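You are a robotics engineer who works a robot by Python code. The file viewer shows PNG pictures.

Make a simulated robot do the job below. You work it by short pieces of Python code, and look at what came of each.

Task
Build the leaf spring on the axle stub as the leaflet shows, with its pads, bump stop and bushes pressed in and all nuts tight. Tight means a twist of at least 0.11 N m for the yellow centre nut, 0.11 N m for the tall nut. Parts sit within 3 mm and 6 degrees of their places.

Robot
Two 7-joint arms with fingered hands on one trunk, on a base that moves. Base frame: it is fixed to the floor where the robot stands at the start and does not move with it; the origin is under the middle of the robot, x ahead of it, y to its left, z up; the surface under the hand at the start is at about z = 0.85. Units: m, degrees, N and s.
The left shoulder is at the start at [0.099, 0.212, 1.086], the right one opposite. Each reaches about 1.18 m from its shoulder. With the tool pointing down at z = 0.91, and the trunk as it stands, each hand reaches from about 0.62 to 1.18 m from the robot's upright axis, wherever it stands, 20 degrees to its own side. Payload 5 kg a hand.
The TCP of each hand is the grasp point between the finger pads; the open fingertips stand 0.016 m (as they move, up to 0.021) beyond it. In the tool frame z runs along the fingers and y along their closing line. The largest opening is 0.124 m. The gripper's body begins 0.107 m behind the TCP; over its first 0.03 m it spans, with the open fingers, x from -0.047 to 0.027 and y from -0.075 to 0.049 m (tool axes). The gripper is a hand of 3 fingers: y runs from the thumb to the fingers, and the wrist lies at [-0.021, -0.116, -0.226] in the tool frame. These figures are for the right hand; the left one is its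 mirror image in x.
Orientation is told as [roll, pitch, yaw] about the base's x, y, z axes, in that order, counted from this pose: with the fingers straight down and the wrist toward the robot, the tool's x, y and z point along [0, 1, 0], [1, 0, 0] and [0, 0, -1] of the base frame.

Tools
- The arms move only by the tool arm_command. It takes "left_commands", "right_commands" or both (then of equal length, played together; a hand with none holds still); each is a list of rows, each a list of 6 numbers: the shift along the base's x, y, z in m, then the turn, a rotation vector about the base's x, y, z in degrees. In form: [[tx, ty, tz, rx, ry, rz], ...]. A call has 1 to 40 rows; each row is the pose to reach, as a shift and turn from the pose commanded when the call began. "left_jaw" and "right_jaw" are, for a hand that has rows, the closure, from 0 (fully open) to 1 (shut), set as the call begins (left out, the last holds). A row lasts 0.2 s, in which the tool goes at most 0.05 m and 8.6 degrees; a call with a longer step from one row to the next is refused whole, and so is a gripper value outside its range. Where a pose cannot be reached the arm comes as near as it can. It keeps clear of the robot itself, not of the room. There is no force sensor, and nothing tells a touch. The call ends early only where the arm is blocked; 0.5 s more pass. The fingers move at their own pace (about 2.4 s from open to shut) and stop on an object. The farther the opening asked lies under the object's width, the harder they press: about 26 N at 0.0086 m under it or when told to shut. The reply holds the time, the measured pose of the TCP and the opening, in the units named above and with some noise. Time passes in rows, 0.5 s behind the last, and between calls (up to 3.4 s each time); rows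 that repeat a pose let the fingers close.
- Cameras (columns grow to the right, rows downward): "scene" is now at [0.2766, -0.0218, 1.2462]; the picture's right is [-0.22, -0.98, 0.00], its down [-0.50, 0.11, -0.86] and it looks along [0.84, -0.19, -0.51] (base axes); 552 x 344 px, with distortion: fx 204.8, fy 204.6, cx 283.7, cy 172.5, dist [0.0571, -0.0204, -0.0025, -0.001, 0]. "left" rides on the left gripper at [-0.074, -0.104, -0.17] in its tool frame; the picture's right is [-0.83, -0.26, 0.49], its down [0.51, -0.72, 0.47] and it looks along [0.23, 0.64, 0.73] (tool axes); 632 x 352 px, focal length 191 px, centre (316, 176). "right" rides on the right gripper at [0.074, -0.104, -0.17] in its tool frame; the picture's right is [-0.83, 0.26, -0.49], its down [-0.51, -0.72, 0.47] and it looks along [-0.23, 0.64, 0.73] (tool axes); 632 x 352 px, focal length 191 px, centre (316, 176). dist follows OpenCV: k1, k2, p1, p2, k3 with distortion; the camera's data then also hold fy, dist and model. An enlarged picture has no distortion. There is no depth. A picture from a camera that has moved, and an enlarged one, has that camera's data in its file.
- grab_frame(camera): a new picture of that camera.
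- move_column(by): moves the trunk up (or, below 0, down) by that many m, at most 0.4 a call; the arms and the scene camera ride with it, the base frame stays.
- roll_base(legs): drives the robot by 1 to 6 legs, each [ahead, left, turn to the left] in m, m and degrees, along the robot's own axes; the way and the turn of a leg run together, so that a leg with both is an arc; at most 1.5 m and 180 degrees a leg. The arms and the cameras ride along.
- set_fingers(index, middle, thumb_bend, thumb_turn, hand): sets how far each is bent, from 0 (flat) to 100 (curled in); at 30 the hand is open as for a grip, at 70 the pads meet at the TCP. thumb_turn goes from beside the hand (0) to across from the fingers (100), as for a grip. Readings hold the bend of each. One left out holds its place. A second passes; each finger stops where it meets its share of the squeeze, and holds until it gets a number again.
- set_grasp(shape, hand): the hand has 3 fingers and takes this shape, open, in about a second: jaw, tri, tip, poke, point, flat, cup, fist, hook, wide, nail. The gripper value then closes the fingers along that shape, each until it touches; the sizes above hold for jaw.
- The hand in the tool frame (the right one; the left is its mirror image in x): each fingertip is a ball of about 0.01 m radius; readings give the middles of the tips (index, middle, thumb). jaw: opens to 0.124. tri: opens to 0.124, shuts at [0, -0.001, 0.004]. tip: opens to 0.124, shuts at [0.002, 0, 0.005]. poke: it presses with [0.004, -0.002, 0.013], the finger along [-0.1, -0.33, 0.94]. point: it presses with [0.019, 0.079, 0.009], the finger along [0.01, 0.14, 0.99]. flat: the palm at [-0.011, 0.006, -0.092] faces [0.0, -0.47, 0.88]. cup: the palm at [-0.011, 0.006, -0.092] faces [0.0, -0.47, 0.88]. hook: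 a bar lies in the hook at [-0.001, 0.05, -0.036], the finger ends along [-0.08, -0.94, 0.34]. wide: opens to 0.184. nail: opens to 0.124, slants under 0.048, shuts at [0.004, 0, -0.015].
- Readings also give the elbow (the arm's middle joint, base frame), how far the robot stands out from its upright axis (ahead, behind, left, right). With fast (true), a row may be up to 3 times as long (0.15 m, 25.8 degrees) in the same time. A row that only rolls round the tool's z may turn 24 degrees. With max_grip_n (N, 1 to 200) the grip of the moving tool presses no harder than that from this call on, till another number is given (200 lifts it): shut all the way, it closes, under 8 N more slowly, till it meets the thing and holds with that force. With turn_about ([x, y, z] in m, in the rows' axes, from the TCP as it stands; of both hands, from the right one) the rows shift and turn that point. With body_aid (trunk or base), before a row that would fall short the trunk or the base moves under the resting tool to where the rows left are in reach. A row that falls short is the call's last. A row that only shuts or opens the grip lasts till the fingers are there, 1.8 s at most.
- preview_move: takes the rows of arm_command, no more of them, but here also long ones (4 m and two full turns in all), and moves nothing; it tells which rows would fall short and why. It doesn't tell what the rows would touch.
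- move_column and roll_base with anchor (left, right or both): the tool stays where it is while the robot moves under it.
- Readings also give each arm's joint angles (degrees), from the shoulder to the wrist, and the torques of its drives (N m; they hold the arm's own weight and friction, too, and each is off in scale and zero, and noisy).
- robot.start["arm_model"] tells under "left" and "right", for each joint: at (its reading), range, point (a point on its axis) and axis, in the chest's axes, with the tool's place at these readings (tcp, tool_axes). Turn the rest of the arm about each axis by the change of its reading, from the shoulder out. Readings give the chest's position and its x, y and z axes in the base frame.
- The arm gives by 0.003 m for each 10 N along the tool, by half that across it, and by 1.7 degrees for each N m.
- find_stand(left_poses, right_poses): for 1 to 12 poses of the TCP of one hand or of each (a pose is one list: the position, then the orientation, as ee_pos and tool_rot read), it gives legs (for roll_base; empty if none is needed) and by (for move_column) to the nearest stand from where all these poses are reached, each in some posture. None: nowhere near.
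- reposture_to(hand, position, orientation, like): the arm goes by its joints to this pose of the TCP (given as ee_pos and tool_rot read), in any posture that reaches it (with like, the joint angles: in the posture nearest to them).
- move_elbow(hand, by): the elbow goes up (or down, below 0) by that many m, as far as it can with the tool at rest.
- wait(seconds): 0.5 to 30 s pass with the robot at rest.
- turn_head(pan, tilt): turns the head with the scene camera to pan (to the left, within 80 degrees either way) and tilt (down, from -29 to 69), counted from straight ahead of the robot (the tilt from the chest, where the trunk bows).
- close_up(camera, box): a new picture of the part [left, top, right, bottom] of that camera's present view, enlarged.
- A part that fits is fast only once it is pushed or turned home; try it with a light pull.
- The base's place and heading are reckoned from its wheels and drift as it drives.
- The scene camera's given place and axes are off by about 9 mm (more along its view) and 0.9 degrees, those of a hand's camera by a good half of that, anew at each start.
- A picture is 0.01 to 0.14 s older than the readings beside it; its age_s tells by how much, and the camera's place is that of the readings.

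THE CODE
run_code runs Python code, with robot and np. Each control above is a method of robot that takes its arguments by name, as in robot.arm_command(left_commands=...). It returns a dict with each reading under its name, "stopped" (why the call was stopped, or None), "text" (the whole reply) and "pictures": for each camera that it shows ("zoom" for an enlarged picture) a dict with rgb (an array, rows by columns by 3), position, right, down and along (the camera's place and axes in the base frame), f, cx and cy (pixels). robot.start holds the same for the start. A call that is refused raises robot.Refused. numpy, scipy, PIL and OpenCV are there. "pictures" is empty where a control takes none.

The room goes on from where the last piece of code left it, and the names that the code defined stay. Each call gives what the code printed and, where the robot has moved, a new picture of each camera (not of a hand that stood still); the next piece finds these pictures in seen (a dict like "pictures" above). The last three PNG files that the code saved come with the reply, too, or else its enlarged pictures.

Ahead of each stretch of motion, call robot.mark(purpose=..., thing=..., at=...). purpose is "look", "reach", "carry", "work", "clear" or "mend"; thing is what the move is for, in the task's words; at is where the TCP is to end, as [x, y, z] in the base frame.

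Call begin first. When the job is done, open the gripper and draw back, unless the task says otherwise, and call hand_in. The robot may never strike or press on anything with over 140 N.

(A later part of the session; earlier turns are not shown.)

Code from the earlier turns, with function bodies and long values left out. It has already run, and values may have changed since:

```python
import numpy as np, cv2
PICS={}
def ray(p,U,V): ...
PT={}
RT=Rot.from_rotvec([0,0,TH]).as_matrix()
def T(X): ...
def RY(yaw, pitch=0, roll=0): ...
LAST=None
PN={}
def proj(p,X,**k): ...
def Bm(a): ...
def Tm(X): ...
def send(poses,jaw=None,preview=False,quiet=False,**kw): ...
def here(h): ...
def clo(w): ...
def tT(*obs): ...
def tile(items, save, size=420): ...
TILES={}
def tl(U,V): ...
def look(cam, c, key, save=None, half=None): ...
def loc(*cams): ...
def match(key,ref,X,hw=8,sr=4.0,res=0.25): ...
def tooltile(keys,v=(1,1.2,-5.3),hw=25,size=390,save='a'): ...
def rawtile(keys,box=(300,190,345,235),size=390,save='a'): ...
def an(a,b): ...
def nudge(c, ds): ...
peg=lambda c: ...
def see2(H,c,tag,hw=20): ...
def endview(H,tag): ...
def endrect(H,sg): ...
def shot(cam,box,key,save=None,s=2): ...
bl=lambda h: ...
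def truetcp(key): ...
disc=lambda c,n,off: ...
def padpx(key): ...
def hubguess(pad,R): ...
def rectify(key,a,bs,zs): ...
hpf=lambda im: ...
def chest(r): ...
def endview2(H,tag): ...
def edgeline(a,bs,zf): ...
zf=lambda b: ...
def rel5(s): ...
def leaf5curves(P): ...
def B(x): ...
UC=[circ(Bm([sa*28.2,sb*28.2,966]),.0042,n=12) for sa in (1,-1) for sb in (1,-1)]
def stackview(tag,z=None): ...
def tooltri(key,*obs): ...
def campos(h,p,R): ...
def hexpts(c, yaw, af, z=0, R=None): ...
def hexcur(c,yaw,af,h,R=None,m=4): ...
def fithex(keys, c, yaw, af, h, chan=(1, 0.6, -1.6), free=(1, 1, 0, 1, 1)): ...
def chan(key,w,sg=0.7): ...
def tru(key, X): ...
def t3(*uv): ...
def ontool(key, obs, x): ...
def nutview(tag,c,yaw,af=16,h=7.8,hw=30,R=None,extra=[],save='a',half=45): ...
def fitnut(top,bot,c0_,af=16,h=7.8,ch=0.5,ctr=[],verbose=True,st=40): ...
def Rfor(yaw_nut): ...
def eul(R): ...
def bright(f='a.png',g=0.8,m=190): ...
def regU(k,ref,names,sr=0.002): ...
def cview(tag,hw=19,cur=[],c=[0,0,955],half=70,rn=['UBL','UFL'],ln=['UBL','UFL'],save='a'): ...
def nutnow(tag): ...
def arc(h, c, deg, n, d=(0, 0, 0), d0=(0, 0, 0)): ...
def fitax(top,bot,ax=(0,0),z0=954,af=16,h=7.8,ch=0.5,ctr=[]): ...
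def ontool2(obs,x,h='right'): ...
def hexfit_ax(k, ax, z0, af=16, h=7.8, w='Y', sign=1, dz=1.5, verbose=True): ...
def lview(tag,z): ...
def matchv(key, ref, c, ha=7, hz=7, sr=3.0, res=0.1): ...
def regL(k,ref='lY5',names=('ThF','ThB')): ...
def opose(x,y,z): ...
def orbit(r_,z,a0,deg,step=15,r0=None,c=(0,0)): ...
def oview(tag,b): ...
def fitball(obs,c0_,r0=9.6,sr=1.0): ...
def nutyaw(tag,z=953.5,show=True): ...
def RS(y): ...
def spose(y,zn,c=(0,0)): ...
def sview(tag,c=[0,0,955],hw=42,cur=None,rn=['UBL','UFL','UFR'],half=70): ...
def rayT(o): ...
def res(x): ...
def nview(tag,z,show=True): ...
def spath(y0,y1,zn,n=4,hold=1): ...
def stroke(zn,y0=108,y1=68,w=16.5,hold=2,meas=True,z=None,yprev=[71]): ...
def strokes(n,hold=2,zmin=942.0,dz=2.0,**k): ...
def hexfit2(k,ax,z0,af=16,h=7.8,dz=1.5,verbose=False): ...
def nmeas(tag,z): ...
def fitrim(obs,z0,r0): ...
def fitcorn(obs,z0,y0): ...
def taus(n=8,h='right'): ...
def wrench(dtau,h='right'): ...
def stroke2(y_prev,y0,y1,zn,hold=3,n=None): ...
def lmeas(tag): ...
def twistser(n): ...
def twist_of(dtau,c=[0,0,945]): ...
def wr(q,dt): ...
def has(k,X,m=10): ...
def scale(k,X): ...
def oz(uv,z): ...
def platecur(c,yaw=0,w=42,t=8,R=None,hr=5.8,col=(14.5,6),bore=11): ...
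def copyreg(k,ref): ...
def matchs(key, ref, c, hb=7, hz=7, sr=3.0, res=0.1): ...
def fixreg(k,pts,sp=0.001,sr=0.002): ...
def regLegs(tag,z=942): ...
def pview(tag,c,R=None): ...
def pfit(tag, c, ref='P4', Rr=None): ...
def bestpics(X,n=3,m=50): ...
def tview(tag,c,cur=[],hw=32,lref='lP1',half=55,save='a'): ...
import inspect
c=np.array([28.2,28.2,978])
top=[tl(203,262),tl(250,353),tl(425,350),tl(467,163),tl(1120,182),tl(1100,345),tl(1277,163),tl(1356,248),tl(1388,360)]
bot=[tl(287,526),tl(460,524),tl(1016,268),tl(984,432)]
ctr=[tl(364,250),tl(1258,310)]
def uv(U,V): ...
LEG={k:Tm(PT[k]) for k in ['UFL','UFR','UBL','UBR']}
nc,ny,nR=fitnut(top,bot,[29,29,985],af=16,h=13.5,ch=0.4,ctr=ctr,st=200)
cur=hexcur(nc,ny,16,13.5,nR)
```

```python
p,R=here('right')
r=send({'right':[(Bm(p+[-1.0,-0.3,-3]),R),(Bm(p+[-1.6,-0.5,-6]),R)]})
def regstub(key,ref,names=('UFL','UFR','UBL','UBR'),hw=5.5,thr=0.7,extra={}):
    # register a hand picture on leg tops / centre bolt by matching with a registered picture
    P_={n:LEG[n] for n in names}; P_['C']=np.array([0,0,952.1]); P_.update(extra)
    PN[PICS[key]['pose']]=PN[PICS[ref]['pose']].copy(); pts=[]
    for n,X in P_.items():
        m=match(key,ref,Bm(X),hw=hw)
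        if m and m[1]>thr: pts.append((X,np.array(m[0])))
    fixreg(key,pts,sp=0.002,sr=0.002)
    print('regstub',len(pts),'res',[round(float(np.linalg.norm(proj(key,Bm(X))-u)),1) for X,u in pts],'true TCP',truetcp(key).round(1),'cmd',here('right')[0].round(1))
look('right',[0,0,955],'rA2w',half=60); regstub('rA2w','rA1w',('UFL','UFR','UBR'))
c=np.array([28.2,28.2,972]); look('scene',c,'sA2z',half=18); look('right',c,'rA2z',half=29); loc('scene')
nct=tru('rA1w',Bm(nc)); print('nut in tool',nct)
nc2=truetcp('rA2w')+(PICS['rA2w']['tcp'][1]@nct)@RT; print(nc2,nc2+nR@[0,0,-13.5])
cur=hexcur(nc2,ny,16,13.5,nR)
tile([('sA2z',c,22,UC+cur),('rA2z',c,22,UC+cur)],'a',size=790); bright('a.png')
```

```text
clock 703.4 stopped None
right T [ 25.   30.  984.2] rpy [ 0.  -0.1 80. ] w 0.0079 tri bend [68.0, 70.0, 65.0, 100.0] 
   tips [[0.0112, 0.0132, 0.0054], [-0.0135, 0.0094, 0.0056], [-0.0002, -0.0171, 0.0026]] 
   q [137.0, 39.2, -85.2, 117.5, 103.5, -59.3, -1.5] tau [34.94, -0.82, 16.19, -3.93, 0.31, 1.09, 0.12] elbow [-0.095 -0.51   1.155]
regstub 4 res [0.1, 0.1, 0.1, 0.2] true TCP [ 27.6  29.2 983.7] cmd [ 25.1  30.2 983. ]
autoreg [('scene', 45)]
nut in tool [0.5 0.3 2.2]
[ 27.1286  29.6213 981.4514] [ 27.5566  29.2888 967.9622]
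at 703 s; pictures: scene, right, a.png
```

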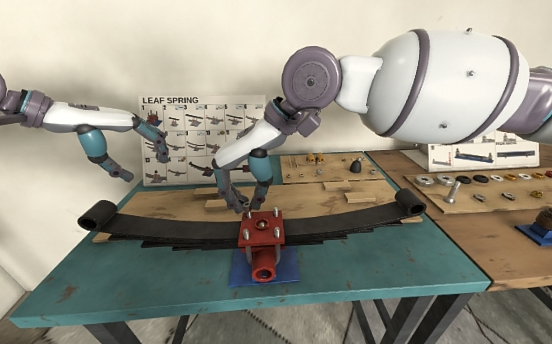

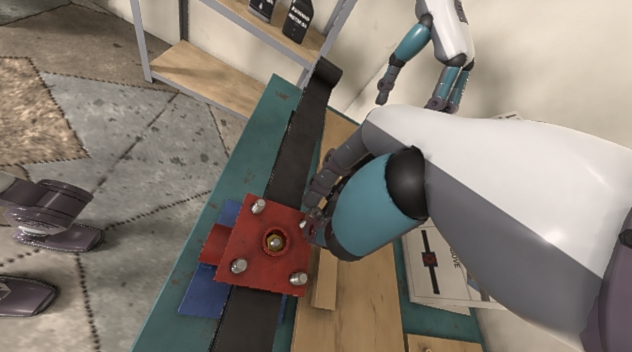

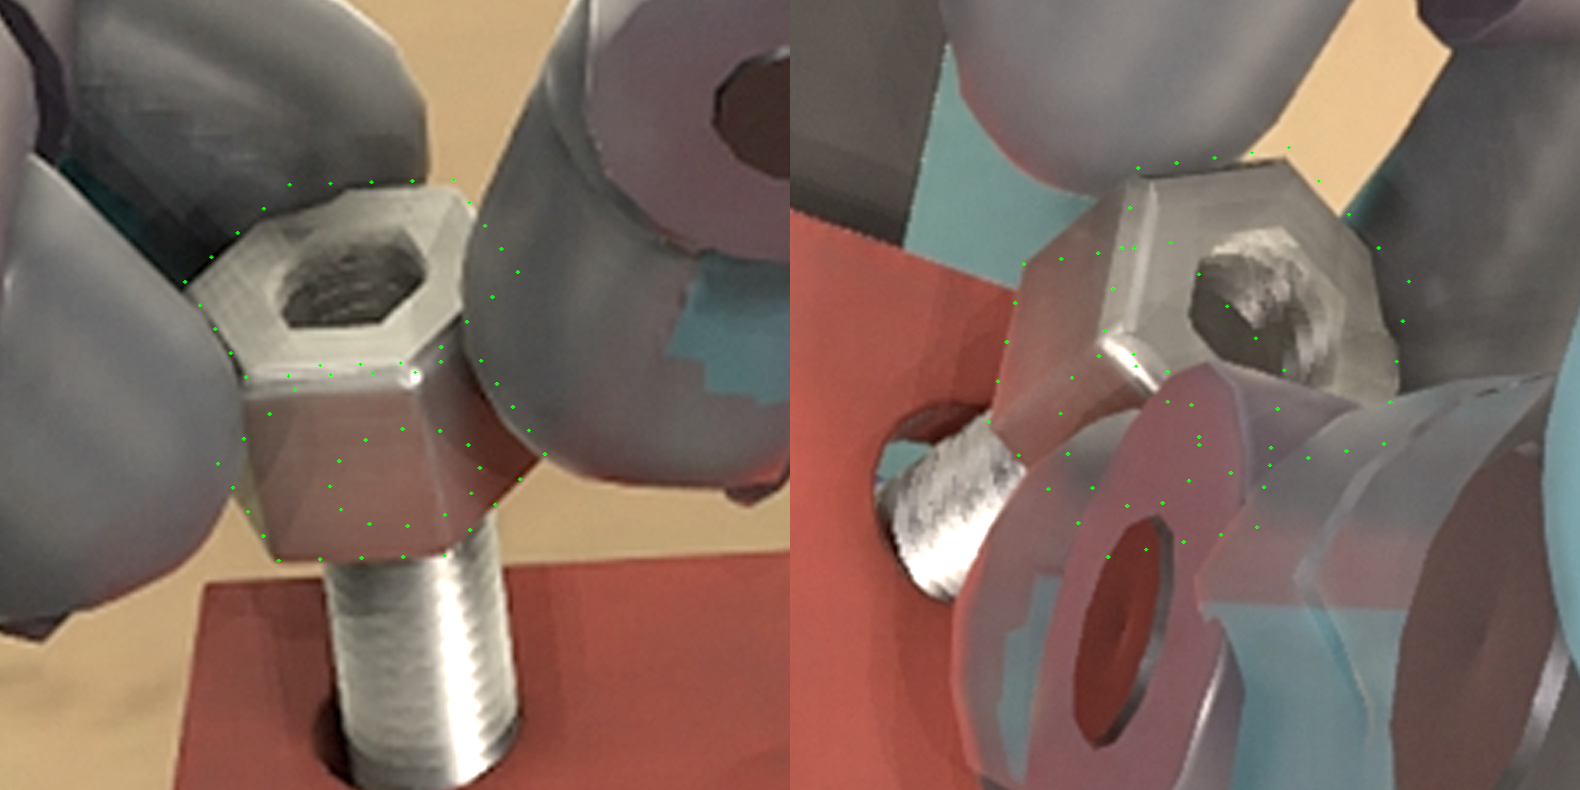

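```python
p,R=here('right')
r=send({'right':[(Bm(p+[0.3,-0.7,-1.0]),R),(Bm(p+[0.4,-0.8,-3]),R),(Bm(p+[0.4,-0.8,-6]),R)]})
def nutview(tag,leg,z,ref,free,save='a'):
    global nc2
    look('right',[0,0,955],'r%sw'%tag,half=60); regstub('r%sw'%tag,ref,free)
    c=np.array([leg[0],leg[1],z]); look('scene',c,'s%sz'%tag,half=18); look('right',c,'r%sz'%tag,half=29); loc('scene')
    nc2=truetcp('r%sw'%tag)+(PICS['r%sw'%tag]['tcp'][1]@nct)@RT; print('nut top if fixed in hand',nc2.round(1),'bottom',(nc2+nR@[0,0,-13.5]).round(1))
    cur=hexcur(nc2,ny,16,13.5,nR)
    tile([('s%sz'%tag,c,22,cur),('r%sz'%tag,c,22,cur)],save,size=790); bright(save+'.png')
nutview('A3',LEG['UBL'],968,'rA2w',('UFL','UFR','UBR'))
```

```text
clock 704.3 stopped None
right T [ 25.6  29.  978.8] rpy [-0.1 -0.1 80. ] w 0.0079 tri bend [68.0, 70.0, 65.0, 100.0] 
   tips [[0.0112, 0.0132, 0.0054], [-0.0135, 0.0094, 0.0056], [-0.0002, -0.0171, 0.0026]] 
   q [136.5, 39.3, -85.4, 117.6, 102.9, -59.0, -1.6] tau [33.46, -0.72, 16.02, -3.01, 0.14, 1.37, 0.13] elbow [-0.095 -0.513  1.151]
regstub 4 res [0.5, 0.3, 0.3, 0.1] true TCP [ 28.2  29.  977.8] cmd [ 25.5  29.4 977. ]
autoreg [('scene', 46)]
nut top if fixed in hand [ 27.8  29.4 975.6] bottom [ 28.2  29.1 962.2]
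at 704 s; pictures: scene, right, a.png
```

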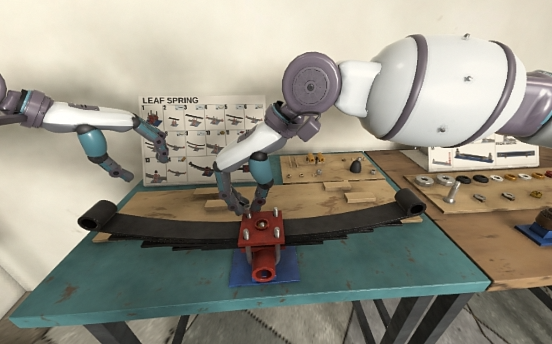

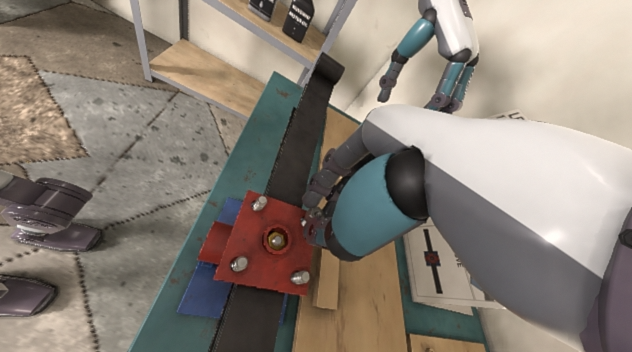

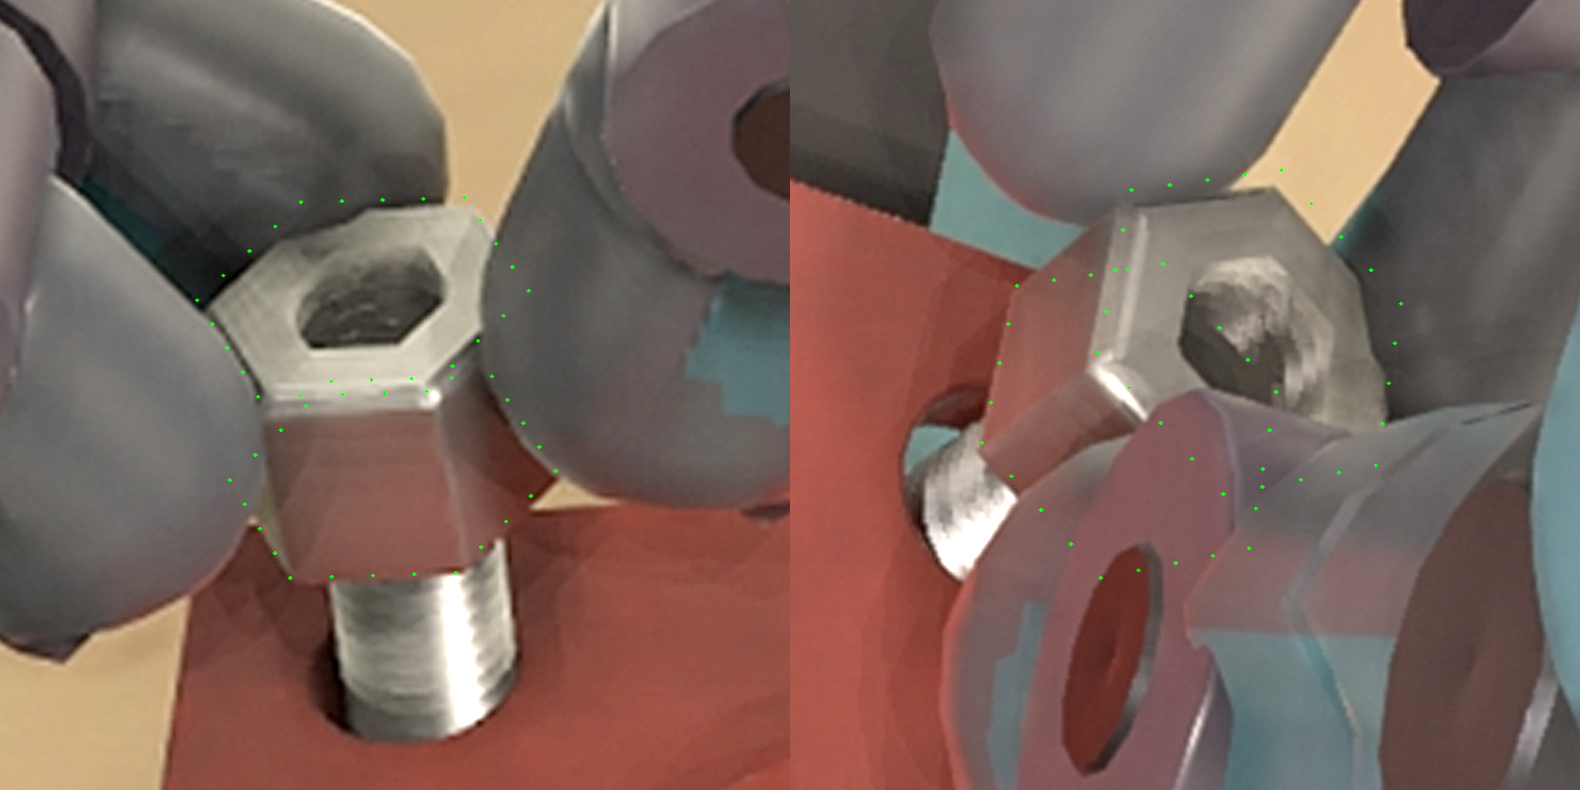

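```python
p,R=here('right')
r=send({'right':[(Bm(p+[0.0,-0.3,-3]),R),(Bm(p+[0,-0.5,-6]),R),(Bm(p+[0,-0.5,-8.3]),R)]})
nutview('A4',LEG['UBL'],962,'rA3w',('UFL','UFR','UBR'))
```

```text
clock 705.2 stopped None
right T [ 25.1  29.8 971.9] rpy [-0.1 -0.2 80. ] w 0.0078 tri bend [68.0, 70.0, 65.0, 100.0] 
   tips [[0.0122, 0.0121, 0.0052], [-0.0125, 0.0073, 0.0039], [0.0002, -0.0175, 0.0029]] 
   q [135.9, 39.5, -85.6, 118.0, 102.2, -58.6, -1.4] tau [32.57, -2.69, 15.35, -2.59, 0.67, 0.99, 0.2] elbow [-0.096 -0.51   1.15 ]
regstub 4 res [0.2, 0.2, 0.4, 0.4] true TCP [ 28.   28.1 971.2] cmd [ 25.5  28.9 968.7]
autoreg [('scene', 40)]
nut top if fixed in hand [ 27.6  28.5 969. ] bottom [ 28.   28.2 955.5]
at 705 s; pictures: scene, right, a.png
```

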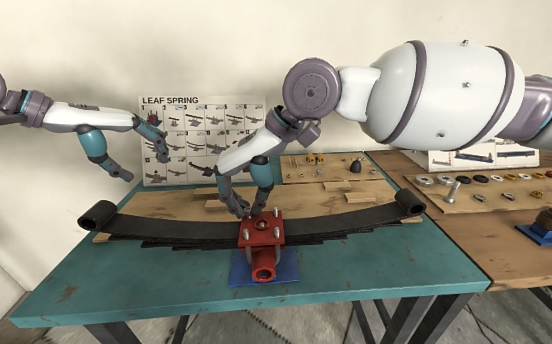

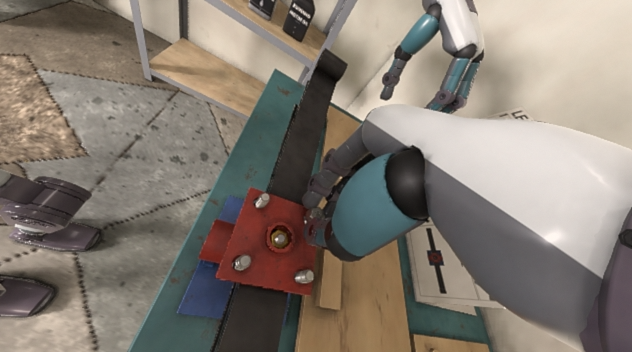

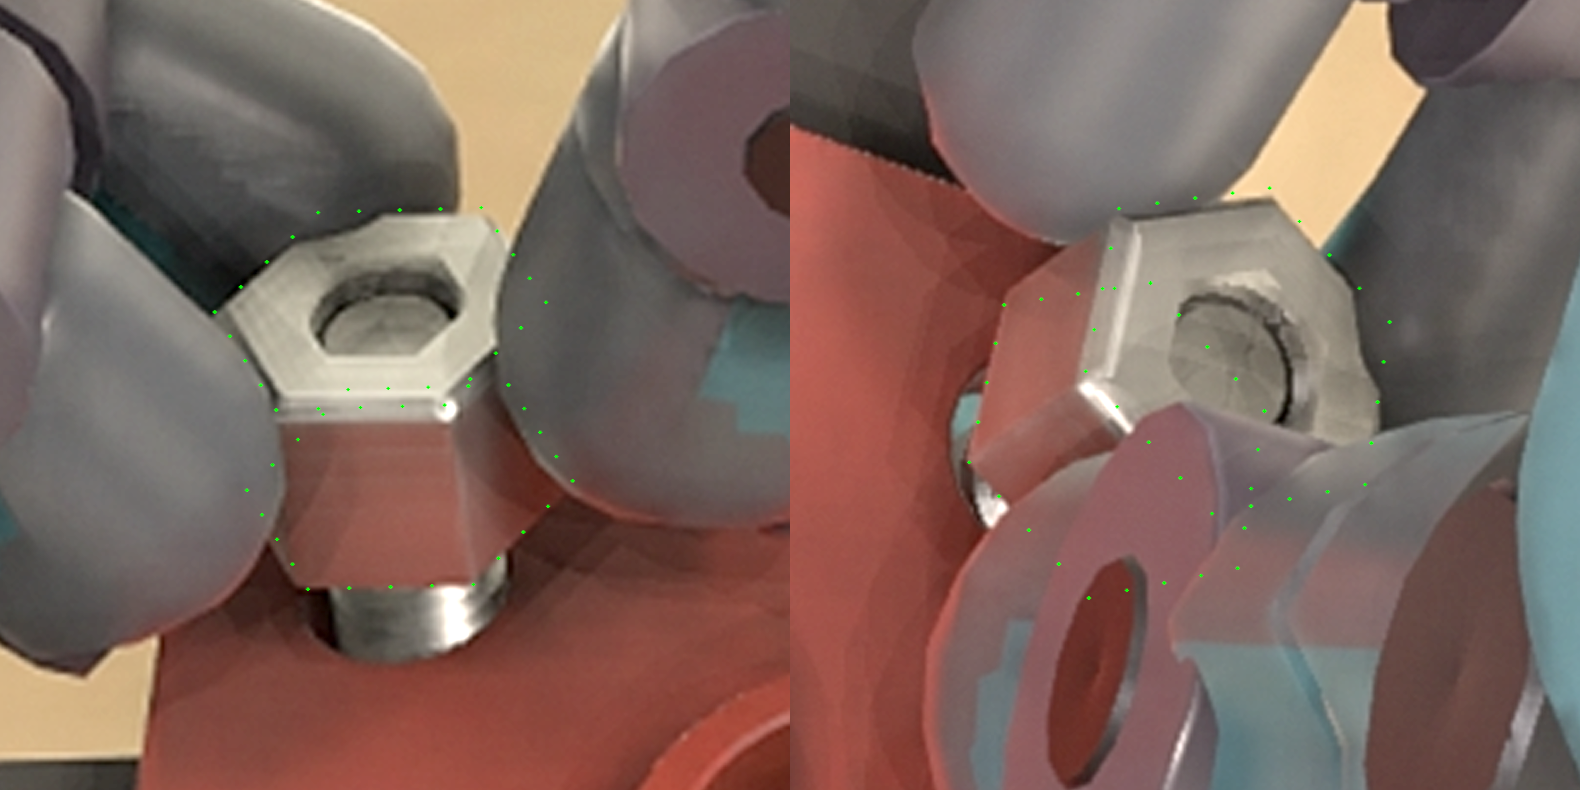

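```python
p,R=here('right'); print(p)
def rollrows(p0,y0,y1,dz=0,step=22,p1=None):
    n=int(np.ceil(abs(y1-y0)/step)); p1=np.array(p0,float)+[0,0,dz] if p1 is None else np.array(p1,float)
    return [(Bm(np.array(p0)+(p1-np.array(p0))*i/n),RY(y0+(y1-y0)*i/n)) for i in range(1,n+1)]
send({'right':rollrows(p,80,-100)},preview=True)
send({'right':rollrows(p,80,250)},preview=True)
print(LAST["right joints allow a turn about the tool's z of"])
```

```text
[ 25.5  28.9 968.7]
9 rows: every row is in reach
right fingertips at the last pose, as now bent (base frame): [[0.702, 0.003, 0.965], [0.683, 0.02, 0.965], [0.708, 0.035, 0.967]]
8 rows: every row is in reach
right fingertips at the last pose, as now bent (base frame): [[0.699, 0.003, 0.965], [0.683, 0.023, 0.965], [0.71, 0.033, 0.967]]
[170.0, -170.0]
at 705 s; pictures: scene
```

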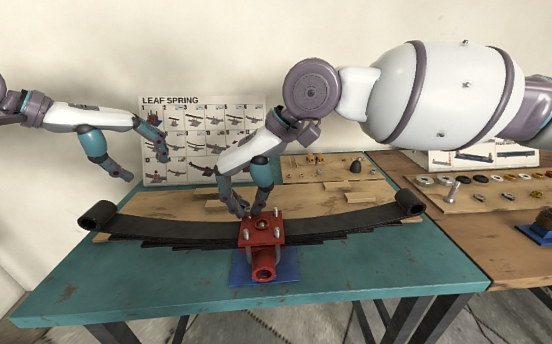

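```python
robot.mark(purpose='work',thing='tall nut',at=list(Bm([28.2,28.3,970])))
p,R=here('right'); p0=p+[0.2,0.2,0.8]
r=send({'right':[(Bm(p0),R)]+rollrows(p0,80,-70,dz=-0.6,step=20)},{'right':1.0},fast=True,max_grip_n=15)
def nv(tag,leg,z=962,cur=[],hw=26):
    c=np.array([leg[0],leg[1],z]); look('scene',c,'s'+tag,half=20); look('right',c,'r'+tag,half=32); look('left',c,'l'+tag,half=24); copyreg('l'+tag,'lP8'); loc('scene')
    tile([(k+tag,c,hw,cur) for k in 'slr'],'a',size=530); bright('a.png')
nv('A5',LEG['UBL'],cur=hexcur([28.2,28.3,967.9],56.3-150,16,13.5))
```

```text
clock 707.5 stopped None
right T [ 23.5  28.3 970.4] rpy [  0.1   0.1 -70.1] w 0.0076 tri bend [69.0, 70.0, 66.0, 100.0] 
   tips [[0.0122, 0.011, 0.0037], [-0.0115, 0.0084, 0.0046], [-0.0009, -0.0151, 0.0027]] 
   q [156.0, 11.7, -104.2, 110.8, 103.4, -108.7, 160.9] tau [31.99, 3.99, 11.87, -7.48, -1.06, -1.16, 0.13] elbow [-0.058 -0.298  1.306]
autoreg [('scene', 25)]
at 708 s; pictures: scene, right, a.png
```

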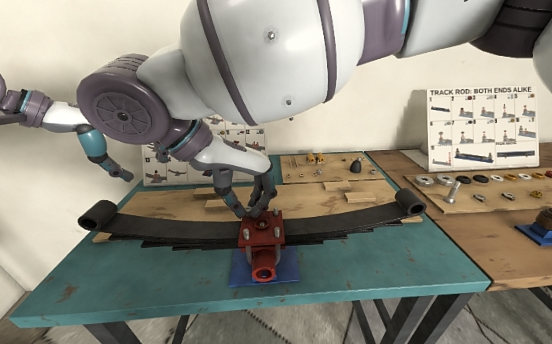

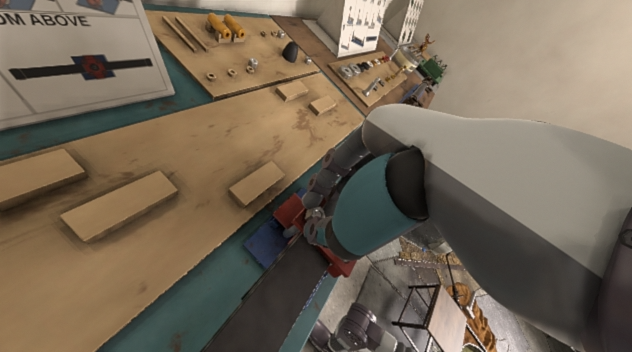

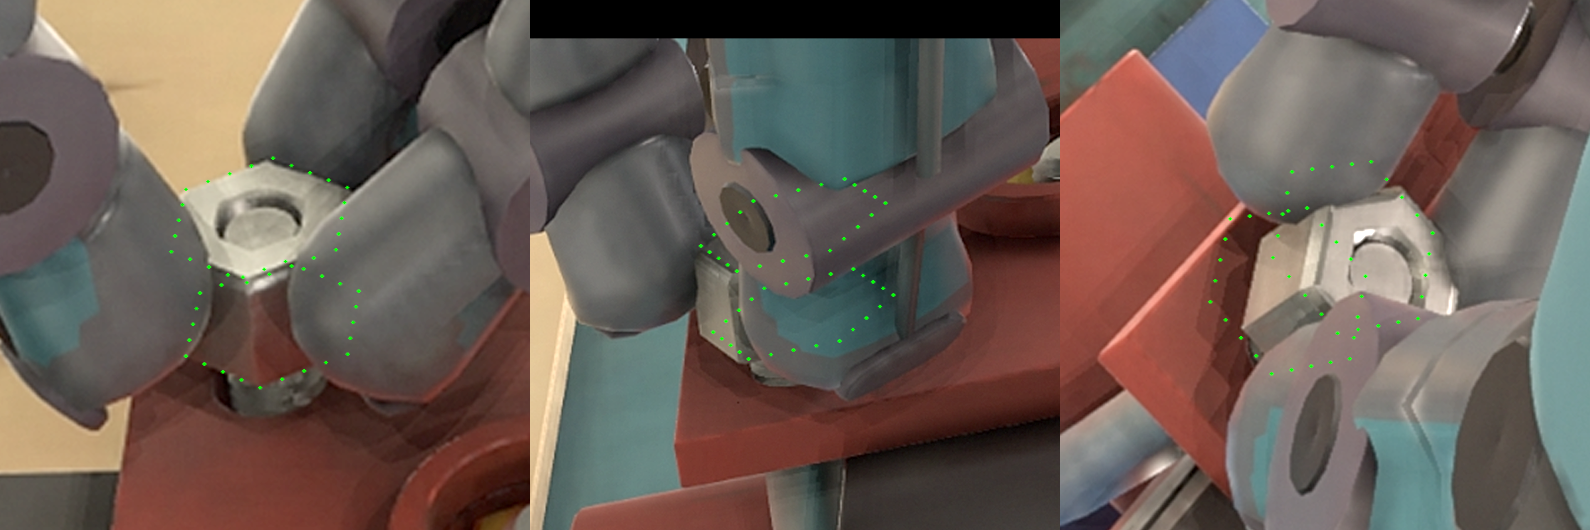

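```python
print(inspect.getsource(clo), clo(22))
def back(p1,y0,y1,w=22,lift=3,quiet=False,step=23.5):
    # open a little, roll back counter-clockwise just over the nut, settle at p1
    p,R=here('right'); n=int(np.ceil(abs(y1-y0)/step)); rows=[(Bm(p),R),(Bm(p+[0,0,1]),R)]
    for i in range(1,n+1):
        t=i/n; q=p+(np.array(p1)-p)*t+[0,0,lift*min(1,(n-i)/2.0)]
        rows.append((Bm(q),RY(y0+(y1-y0)*t)))
    return send({'right':rows},{'right':clo(w)},quiet=quiet,fast=True)
p,R=here('right'); print(p)
r=back([25.7,29.1,968.6],-70,230)
nv('A6',LEG['UBL'],cur=hexcur([28.2,28.3,967.9],56.3-150,16,13.5),hw=36)
```

```text
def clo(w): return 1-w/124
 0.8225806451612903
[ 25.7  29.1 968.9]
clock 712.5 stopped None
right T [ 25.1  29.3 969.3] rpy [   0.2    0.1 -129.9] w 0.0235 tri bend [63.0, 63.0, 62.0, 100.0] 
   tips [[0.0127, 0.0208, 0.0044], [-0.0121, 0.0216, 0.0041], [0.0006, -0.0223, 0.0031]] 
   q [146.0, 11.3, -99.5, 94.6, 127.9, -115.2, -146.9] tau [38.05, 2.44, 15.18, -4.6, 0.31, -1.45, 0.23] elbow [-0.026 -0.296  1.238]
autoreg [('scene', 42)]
at 712 s; pictures: scene, right, a.png
```

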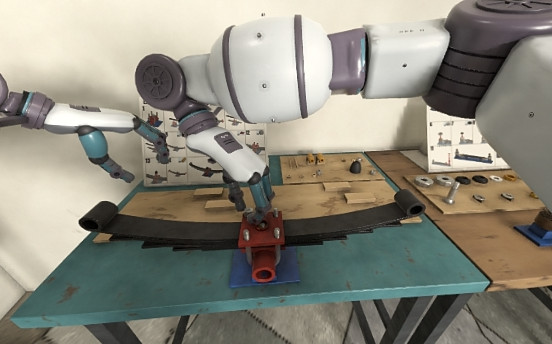

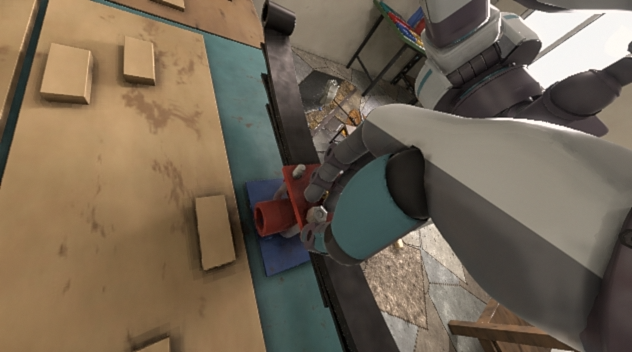

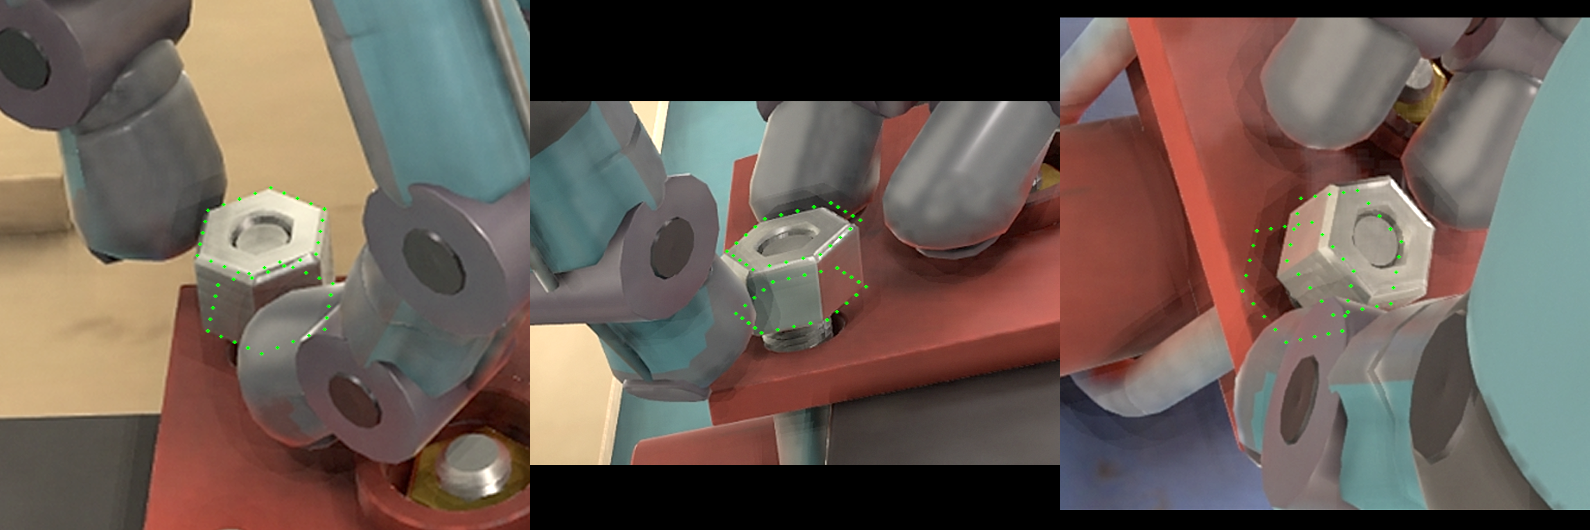

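```python
def nut_in_tool(key,U,V,zt):
    # point seen at tile pixel, on the tool plane z=zt (mm) -> tool xy (camera pose unregistered)
    k,u,v=tl(U,V); p=PICS[k]; sv=PN.pop(p['pose'],None); C,d=ray(k,u,v)
    if sv is not None: PN[p['pose']]=sv
    t,R=p['tcp']; C=(C-t)@R*1000; d=d@R; s=(zt-C[2])/d[2]; return (C+s*d).round(1)
for zt in (1,2,3): print(nut_in_tool('rA6',1378,238,zt))
print(tT(tl(261,232),tl(792,240)))
```

```text
[-1.2  1.1  1. ]
[-1.7  1.7  2. ]
[-2.1  2.3  3. ]
(array([ 28.4,  28.5, 967.5]), [0.24, 0.24])
at 712 s; pictures: none, as the robot has not moved
```

```python
def stroke(p0,y0,y1,dz,g=15,hold=3,step=22,quiet=False,p1=None):
    rows=[(Bm(p0),RY(y0))]*hold+rollrows(p0,y0,y1,dz=dz,step=step,p1=p1)
    return send({'right':rows},{'right':1.0},quiet=quiet,fast=True,max_grip_n=g)
r=stroke(np.array([23.8,29.2,968.6]),230,-70,-0.8)
nv('A7',LEG['UBL'],cur=hexcur([28.2,28.3,966.65],56.3-150,16,13.5))
```

```text
clock 716.9 stopped None
right T [ 23.4  29.7 969. ] rpy [  0.4  -0.  -70.1] w 0.0065 tri bend [68.0, 70.0, 66.0, 100.0] 
   tips [[0.0116, 0.0123, 0.005], [-0.0131, 0.0079, 0.0033], [-0.0006, -0.0152, 0.0025]] 
   q [155.9, 11.6, -104.5, 111.1, 103.2, -108.3, 161.4] tau [34.7, 4.12, 13.37, -7.0, -0.18, -1.44, -0.07] elbow [-0.06  -0.296  1.307]
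autoreg [('scene', 19)]
at 717 s; pictures: scene, right, a.png
```

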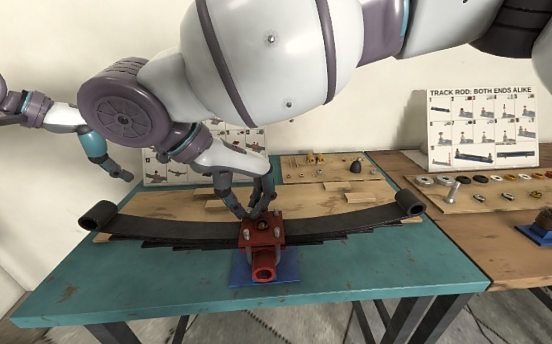

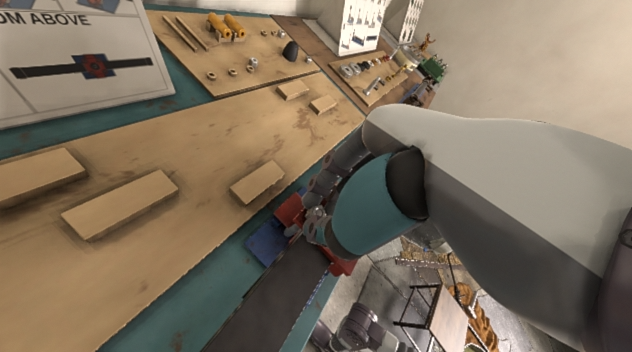

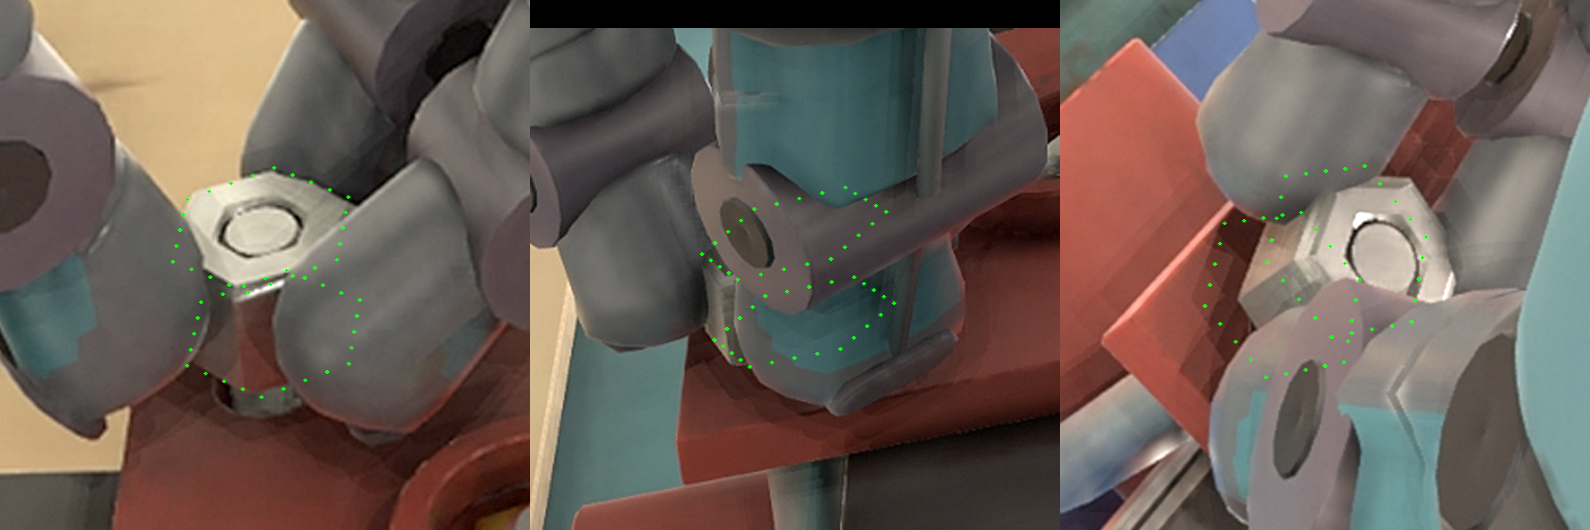

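```python
pc=np.array([23.8,29.3,967.8])
for i in range(2):
    back(pc,-70,230,quiet=True); r=stroke(pc,230,-70,-0.3)
nv('A8',LEG['UBL'],cur=hexcur([28.2,28.3,964.1],56.3-157,16,13.5))
```

```text
clock 726.8 stopped None
right T [ 22.7  29.2 967.4] rpy [  0.1   0.1 -70.2] w 0.0037 tri bend [68.0, 70.0, 66.0, 100.0] 
   tips [[0.0122, 0.0107, 0.0055], [-0.0117, 0.0077, 0.0051], [0.0006, -0.0159, 0.0034]] 
   q [156.4, 11.5, -105.0, 111.1, 103.5, -107.9, 161.2] tau [33.97, 4.12, 14.39, -6.34, -0.77, -1.4, 0.12] elbow [-0.063 -0.297  1.308]
clock 736.7 stopped None
right T [ 23.5  29.1 967.1] rpy [  0.1   0.  -70. ] w 0.0072 tri bend [68.0, 71.0, 66.0, 100.0] 
   tips [[0.0124, 0.0133, 0.0047], [-0.0126, 0.0076, 0.0036], [0.0017, -0.0148, 0.0026]] 
   q [156.0, 11.6, -104.7, 111.1, 103.3, -108.1, 161.2] tau [36.0, 4.95, 12.9, -8.84, -1.53, -1.47, 0.22] elbow [-0.058 -0.302  1.312]
autoreg [('scene', 21)]
at 737 s; pictures: scene, a.png
```

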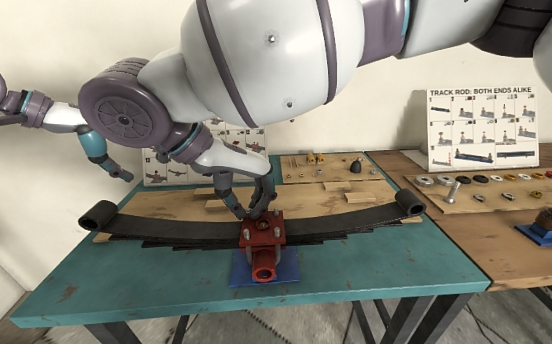

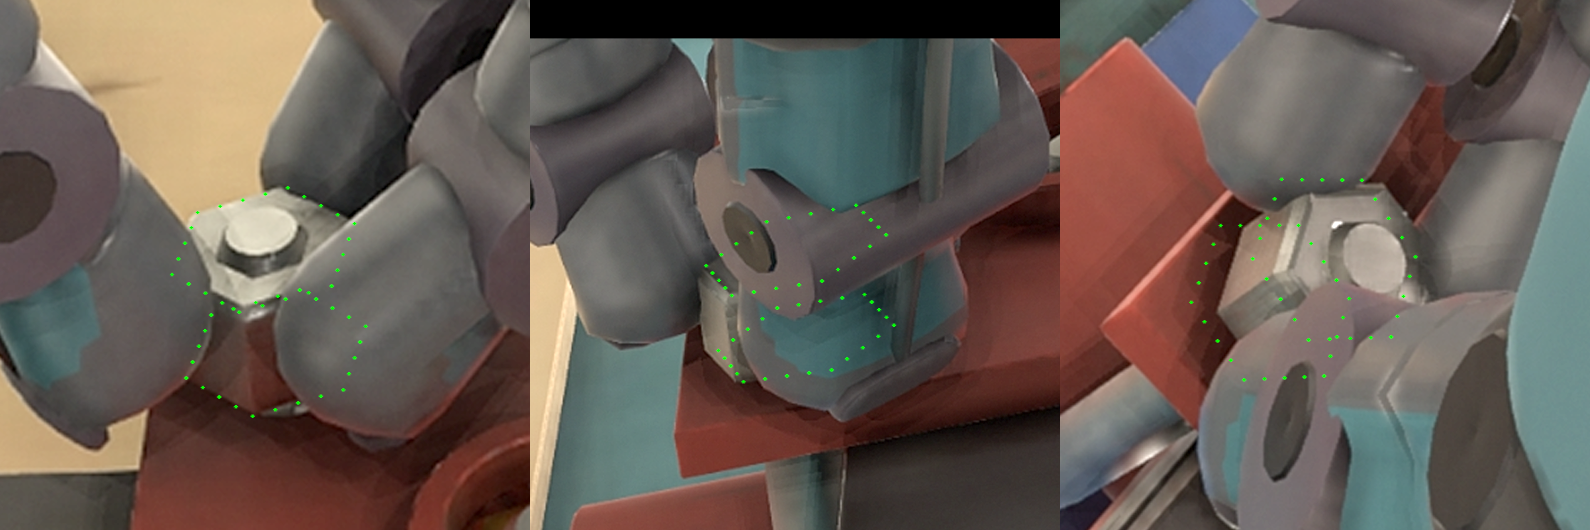

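```python
pc=np.array([23.8,29.3,967.3])
back(pc,-70,230,quiet=True)
nv('A9',LEG['UBL'],z=958,cur=hexcur([28.2,28.3,964.1],56.3-157,16,13.5)); import shutil; shutil.copy('a.png','b.png')
r=stroke(pc,230,-70,-0.3,g=200)
nv('A10',LEG['UBL'],z=958,cur=hexcur([28.2,28.3,962.85],56.3-157,16,13.5))
```

```text
autoreg [('scene', 41)]
clock 746.3 stopped None
right T [ 22.5  29.9 966.4] rpy [ -0.1   0.2 -70.1] w 0.007 tri bend [69.0, 71.0, 65.0, 100.0] 
   tips [[0.0126, 0.0108, 0.0054], [-0.0118, 0.0075, 0.0039], [0.0002, -0.0147, 0.0016]] 
   q [155.5, 11.6, -104.5, 111.1, 103.1, -108.3, 161.3] tau [36.03, 3.57, 13.21, -8.58, -1.21, -1.63, 0.34] elbow [-0.059 -0.297  1.304]
autoreg [('scene', 26)]
at 746 s; pictures: scene, b.png, a.png
```

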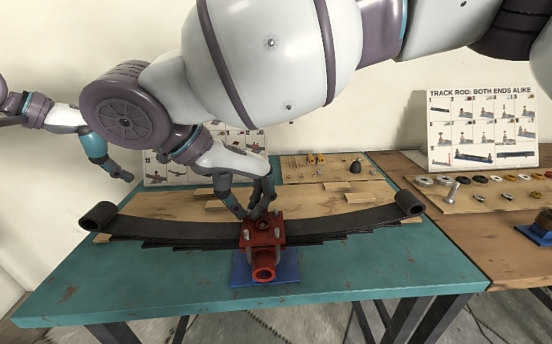

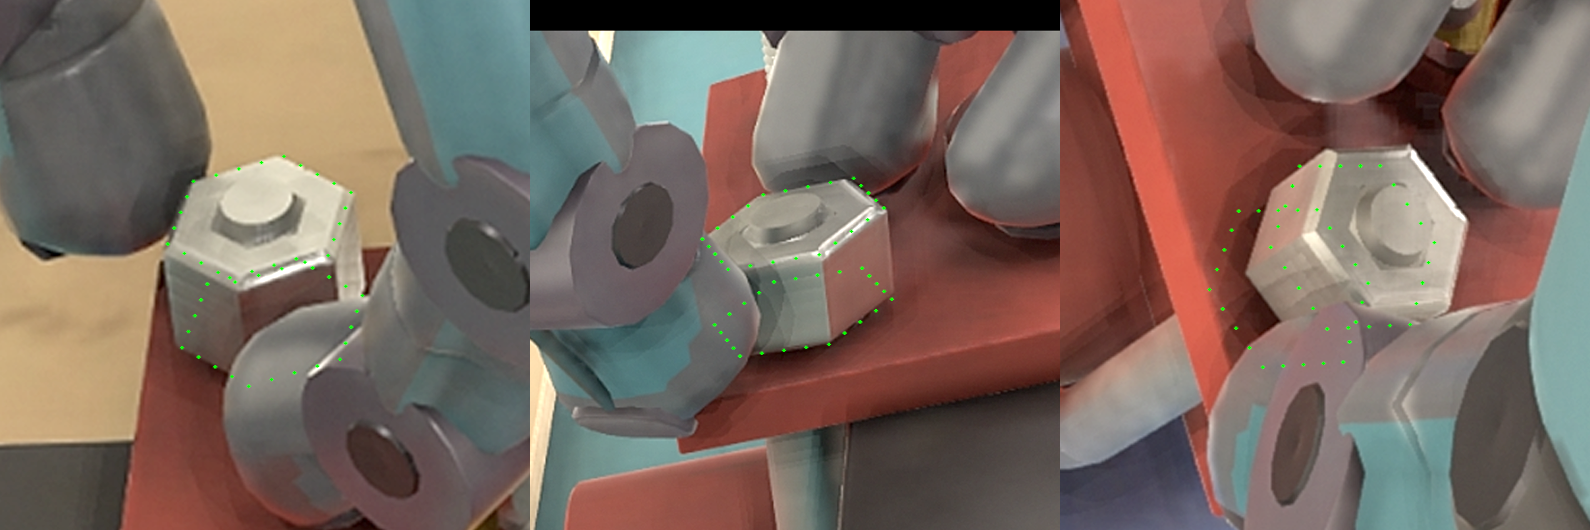

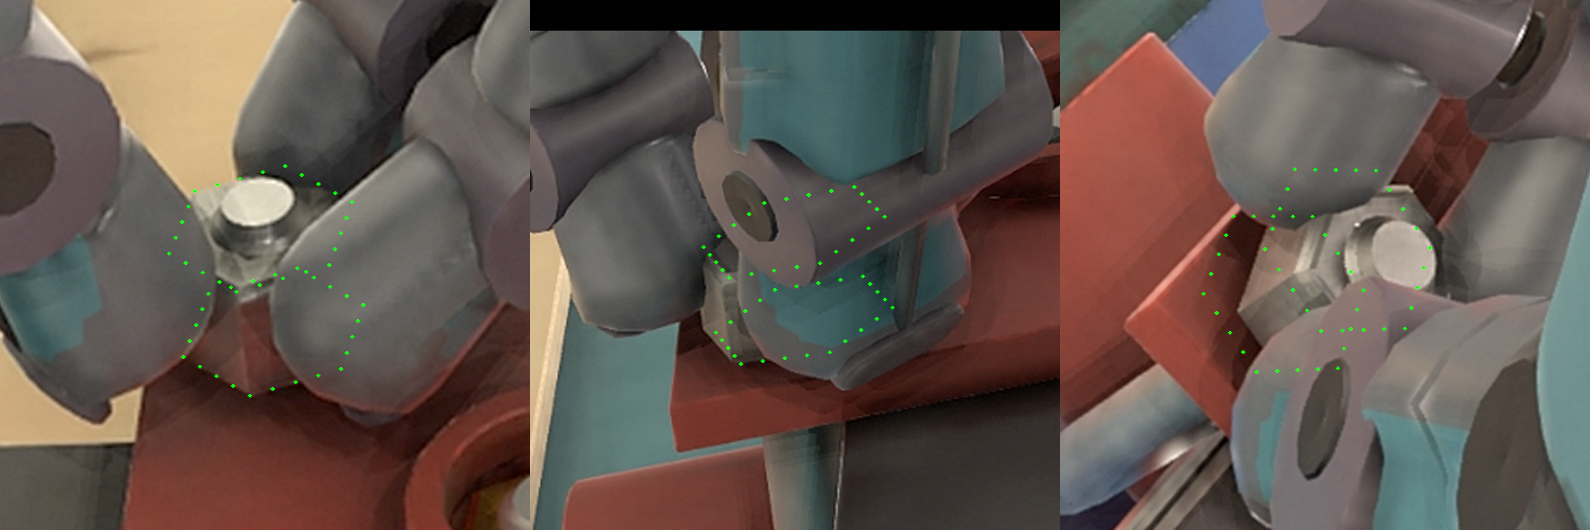

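```python
pc=np.array([23.8,29.3,966.8])
back(pc,-70,230,quiet=True)
nv('A11',LEG['UBL'],z=958,cur=hexcur([28.2,28.3,962.8],56.3-157,16,13.5)); shutil.copy('a.png','b.png')
r=stroke(pc,230,50,-0.3,g=200)
nv('A12',LEG['UBL'],z=958,cur=hexcur([28.2,28.3,962.1],56.3-157,16,13.5))
```

```text
autoreg [('scene', 41)]
clock 755.2 stopped None
right T [ 26.   28.1 968.2] rpy [ 0.4  0.2 49.7] w 0.0057 tri bend [67.0, 71.0, 65.0, 100.0] 
   tips [[0.0132, 0.012, 0.0061], [-0.013, 0.0047, 0.0032], [-0.0022, -0.0158, 0.0015]] 
   q [169.8, 32.7, -121.8, 125.4, 91.4, -36.0, 43.7] tau [27.67, -7.45, 15.28, -3.79, 1.2, 2.55, 0.51] elbow [-0.162 -0.468  1.351]
autoreg [('scene', 36)]
at 755 s; pictures: scene, right, b.png, a.png
```

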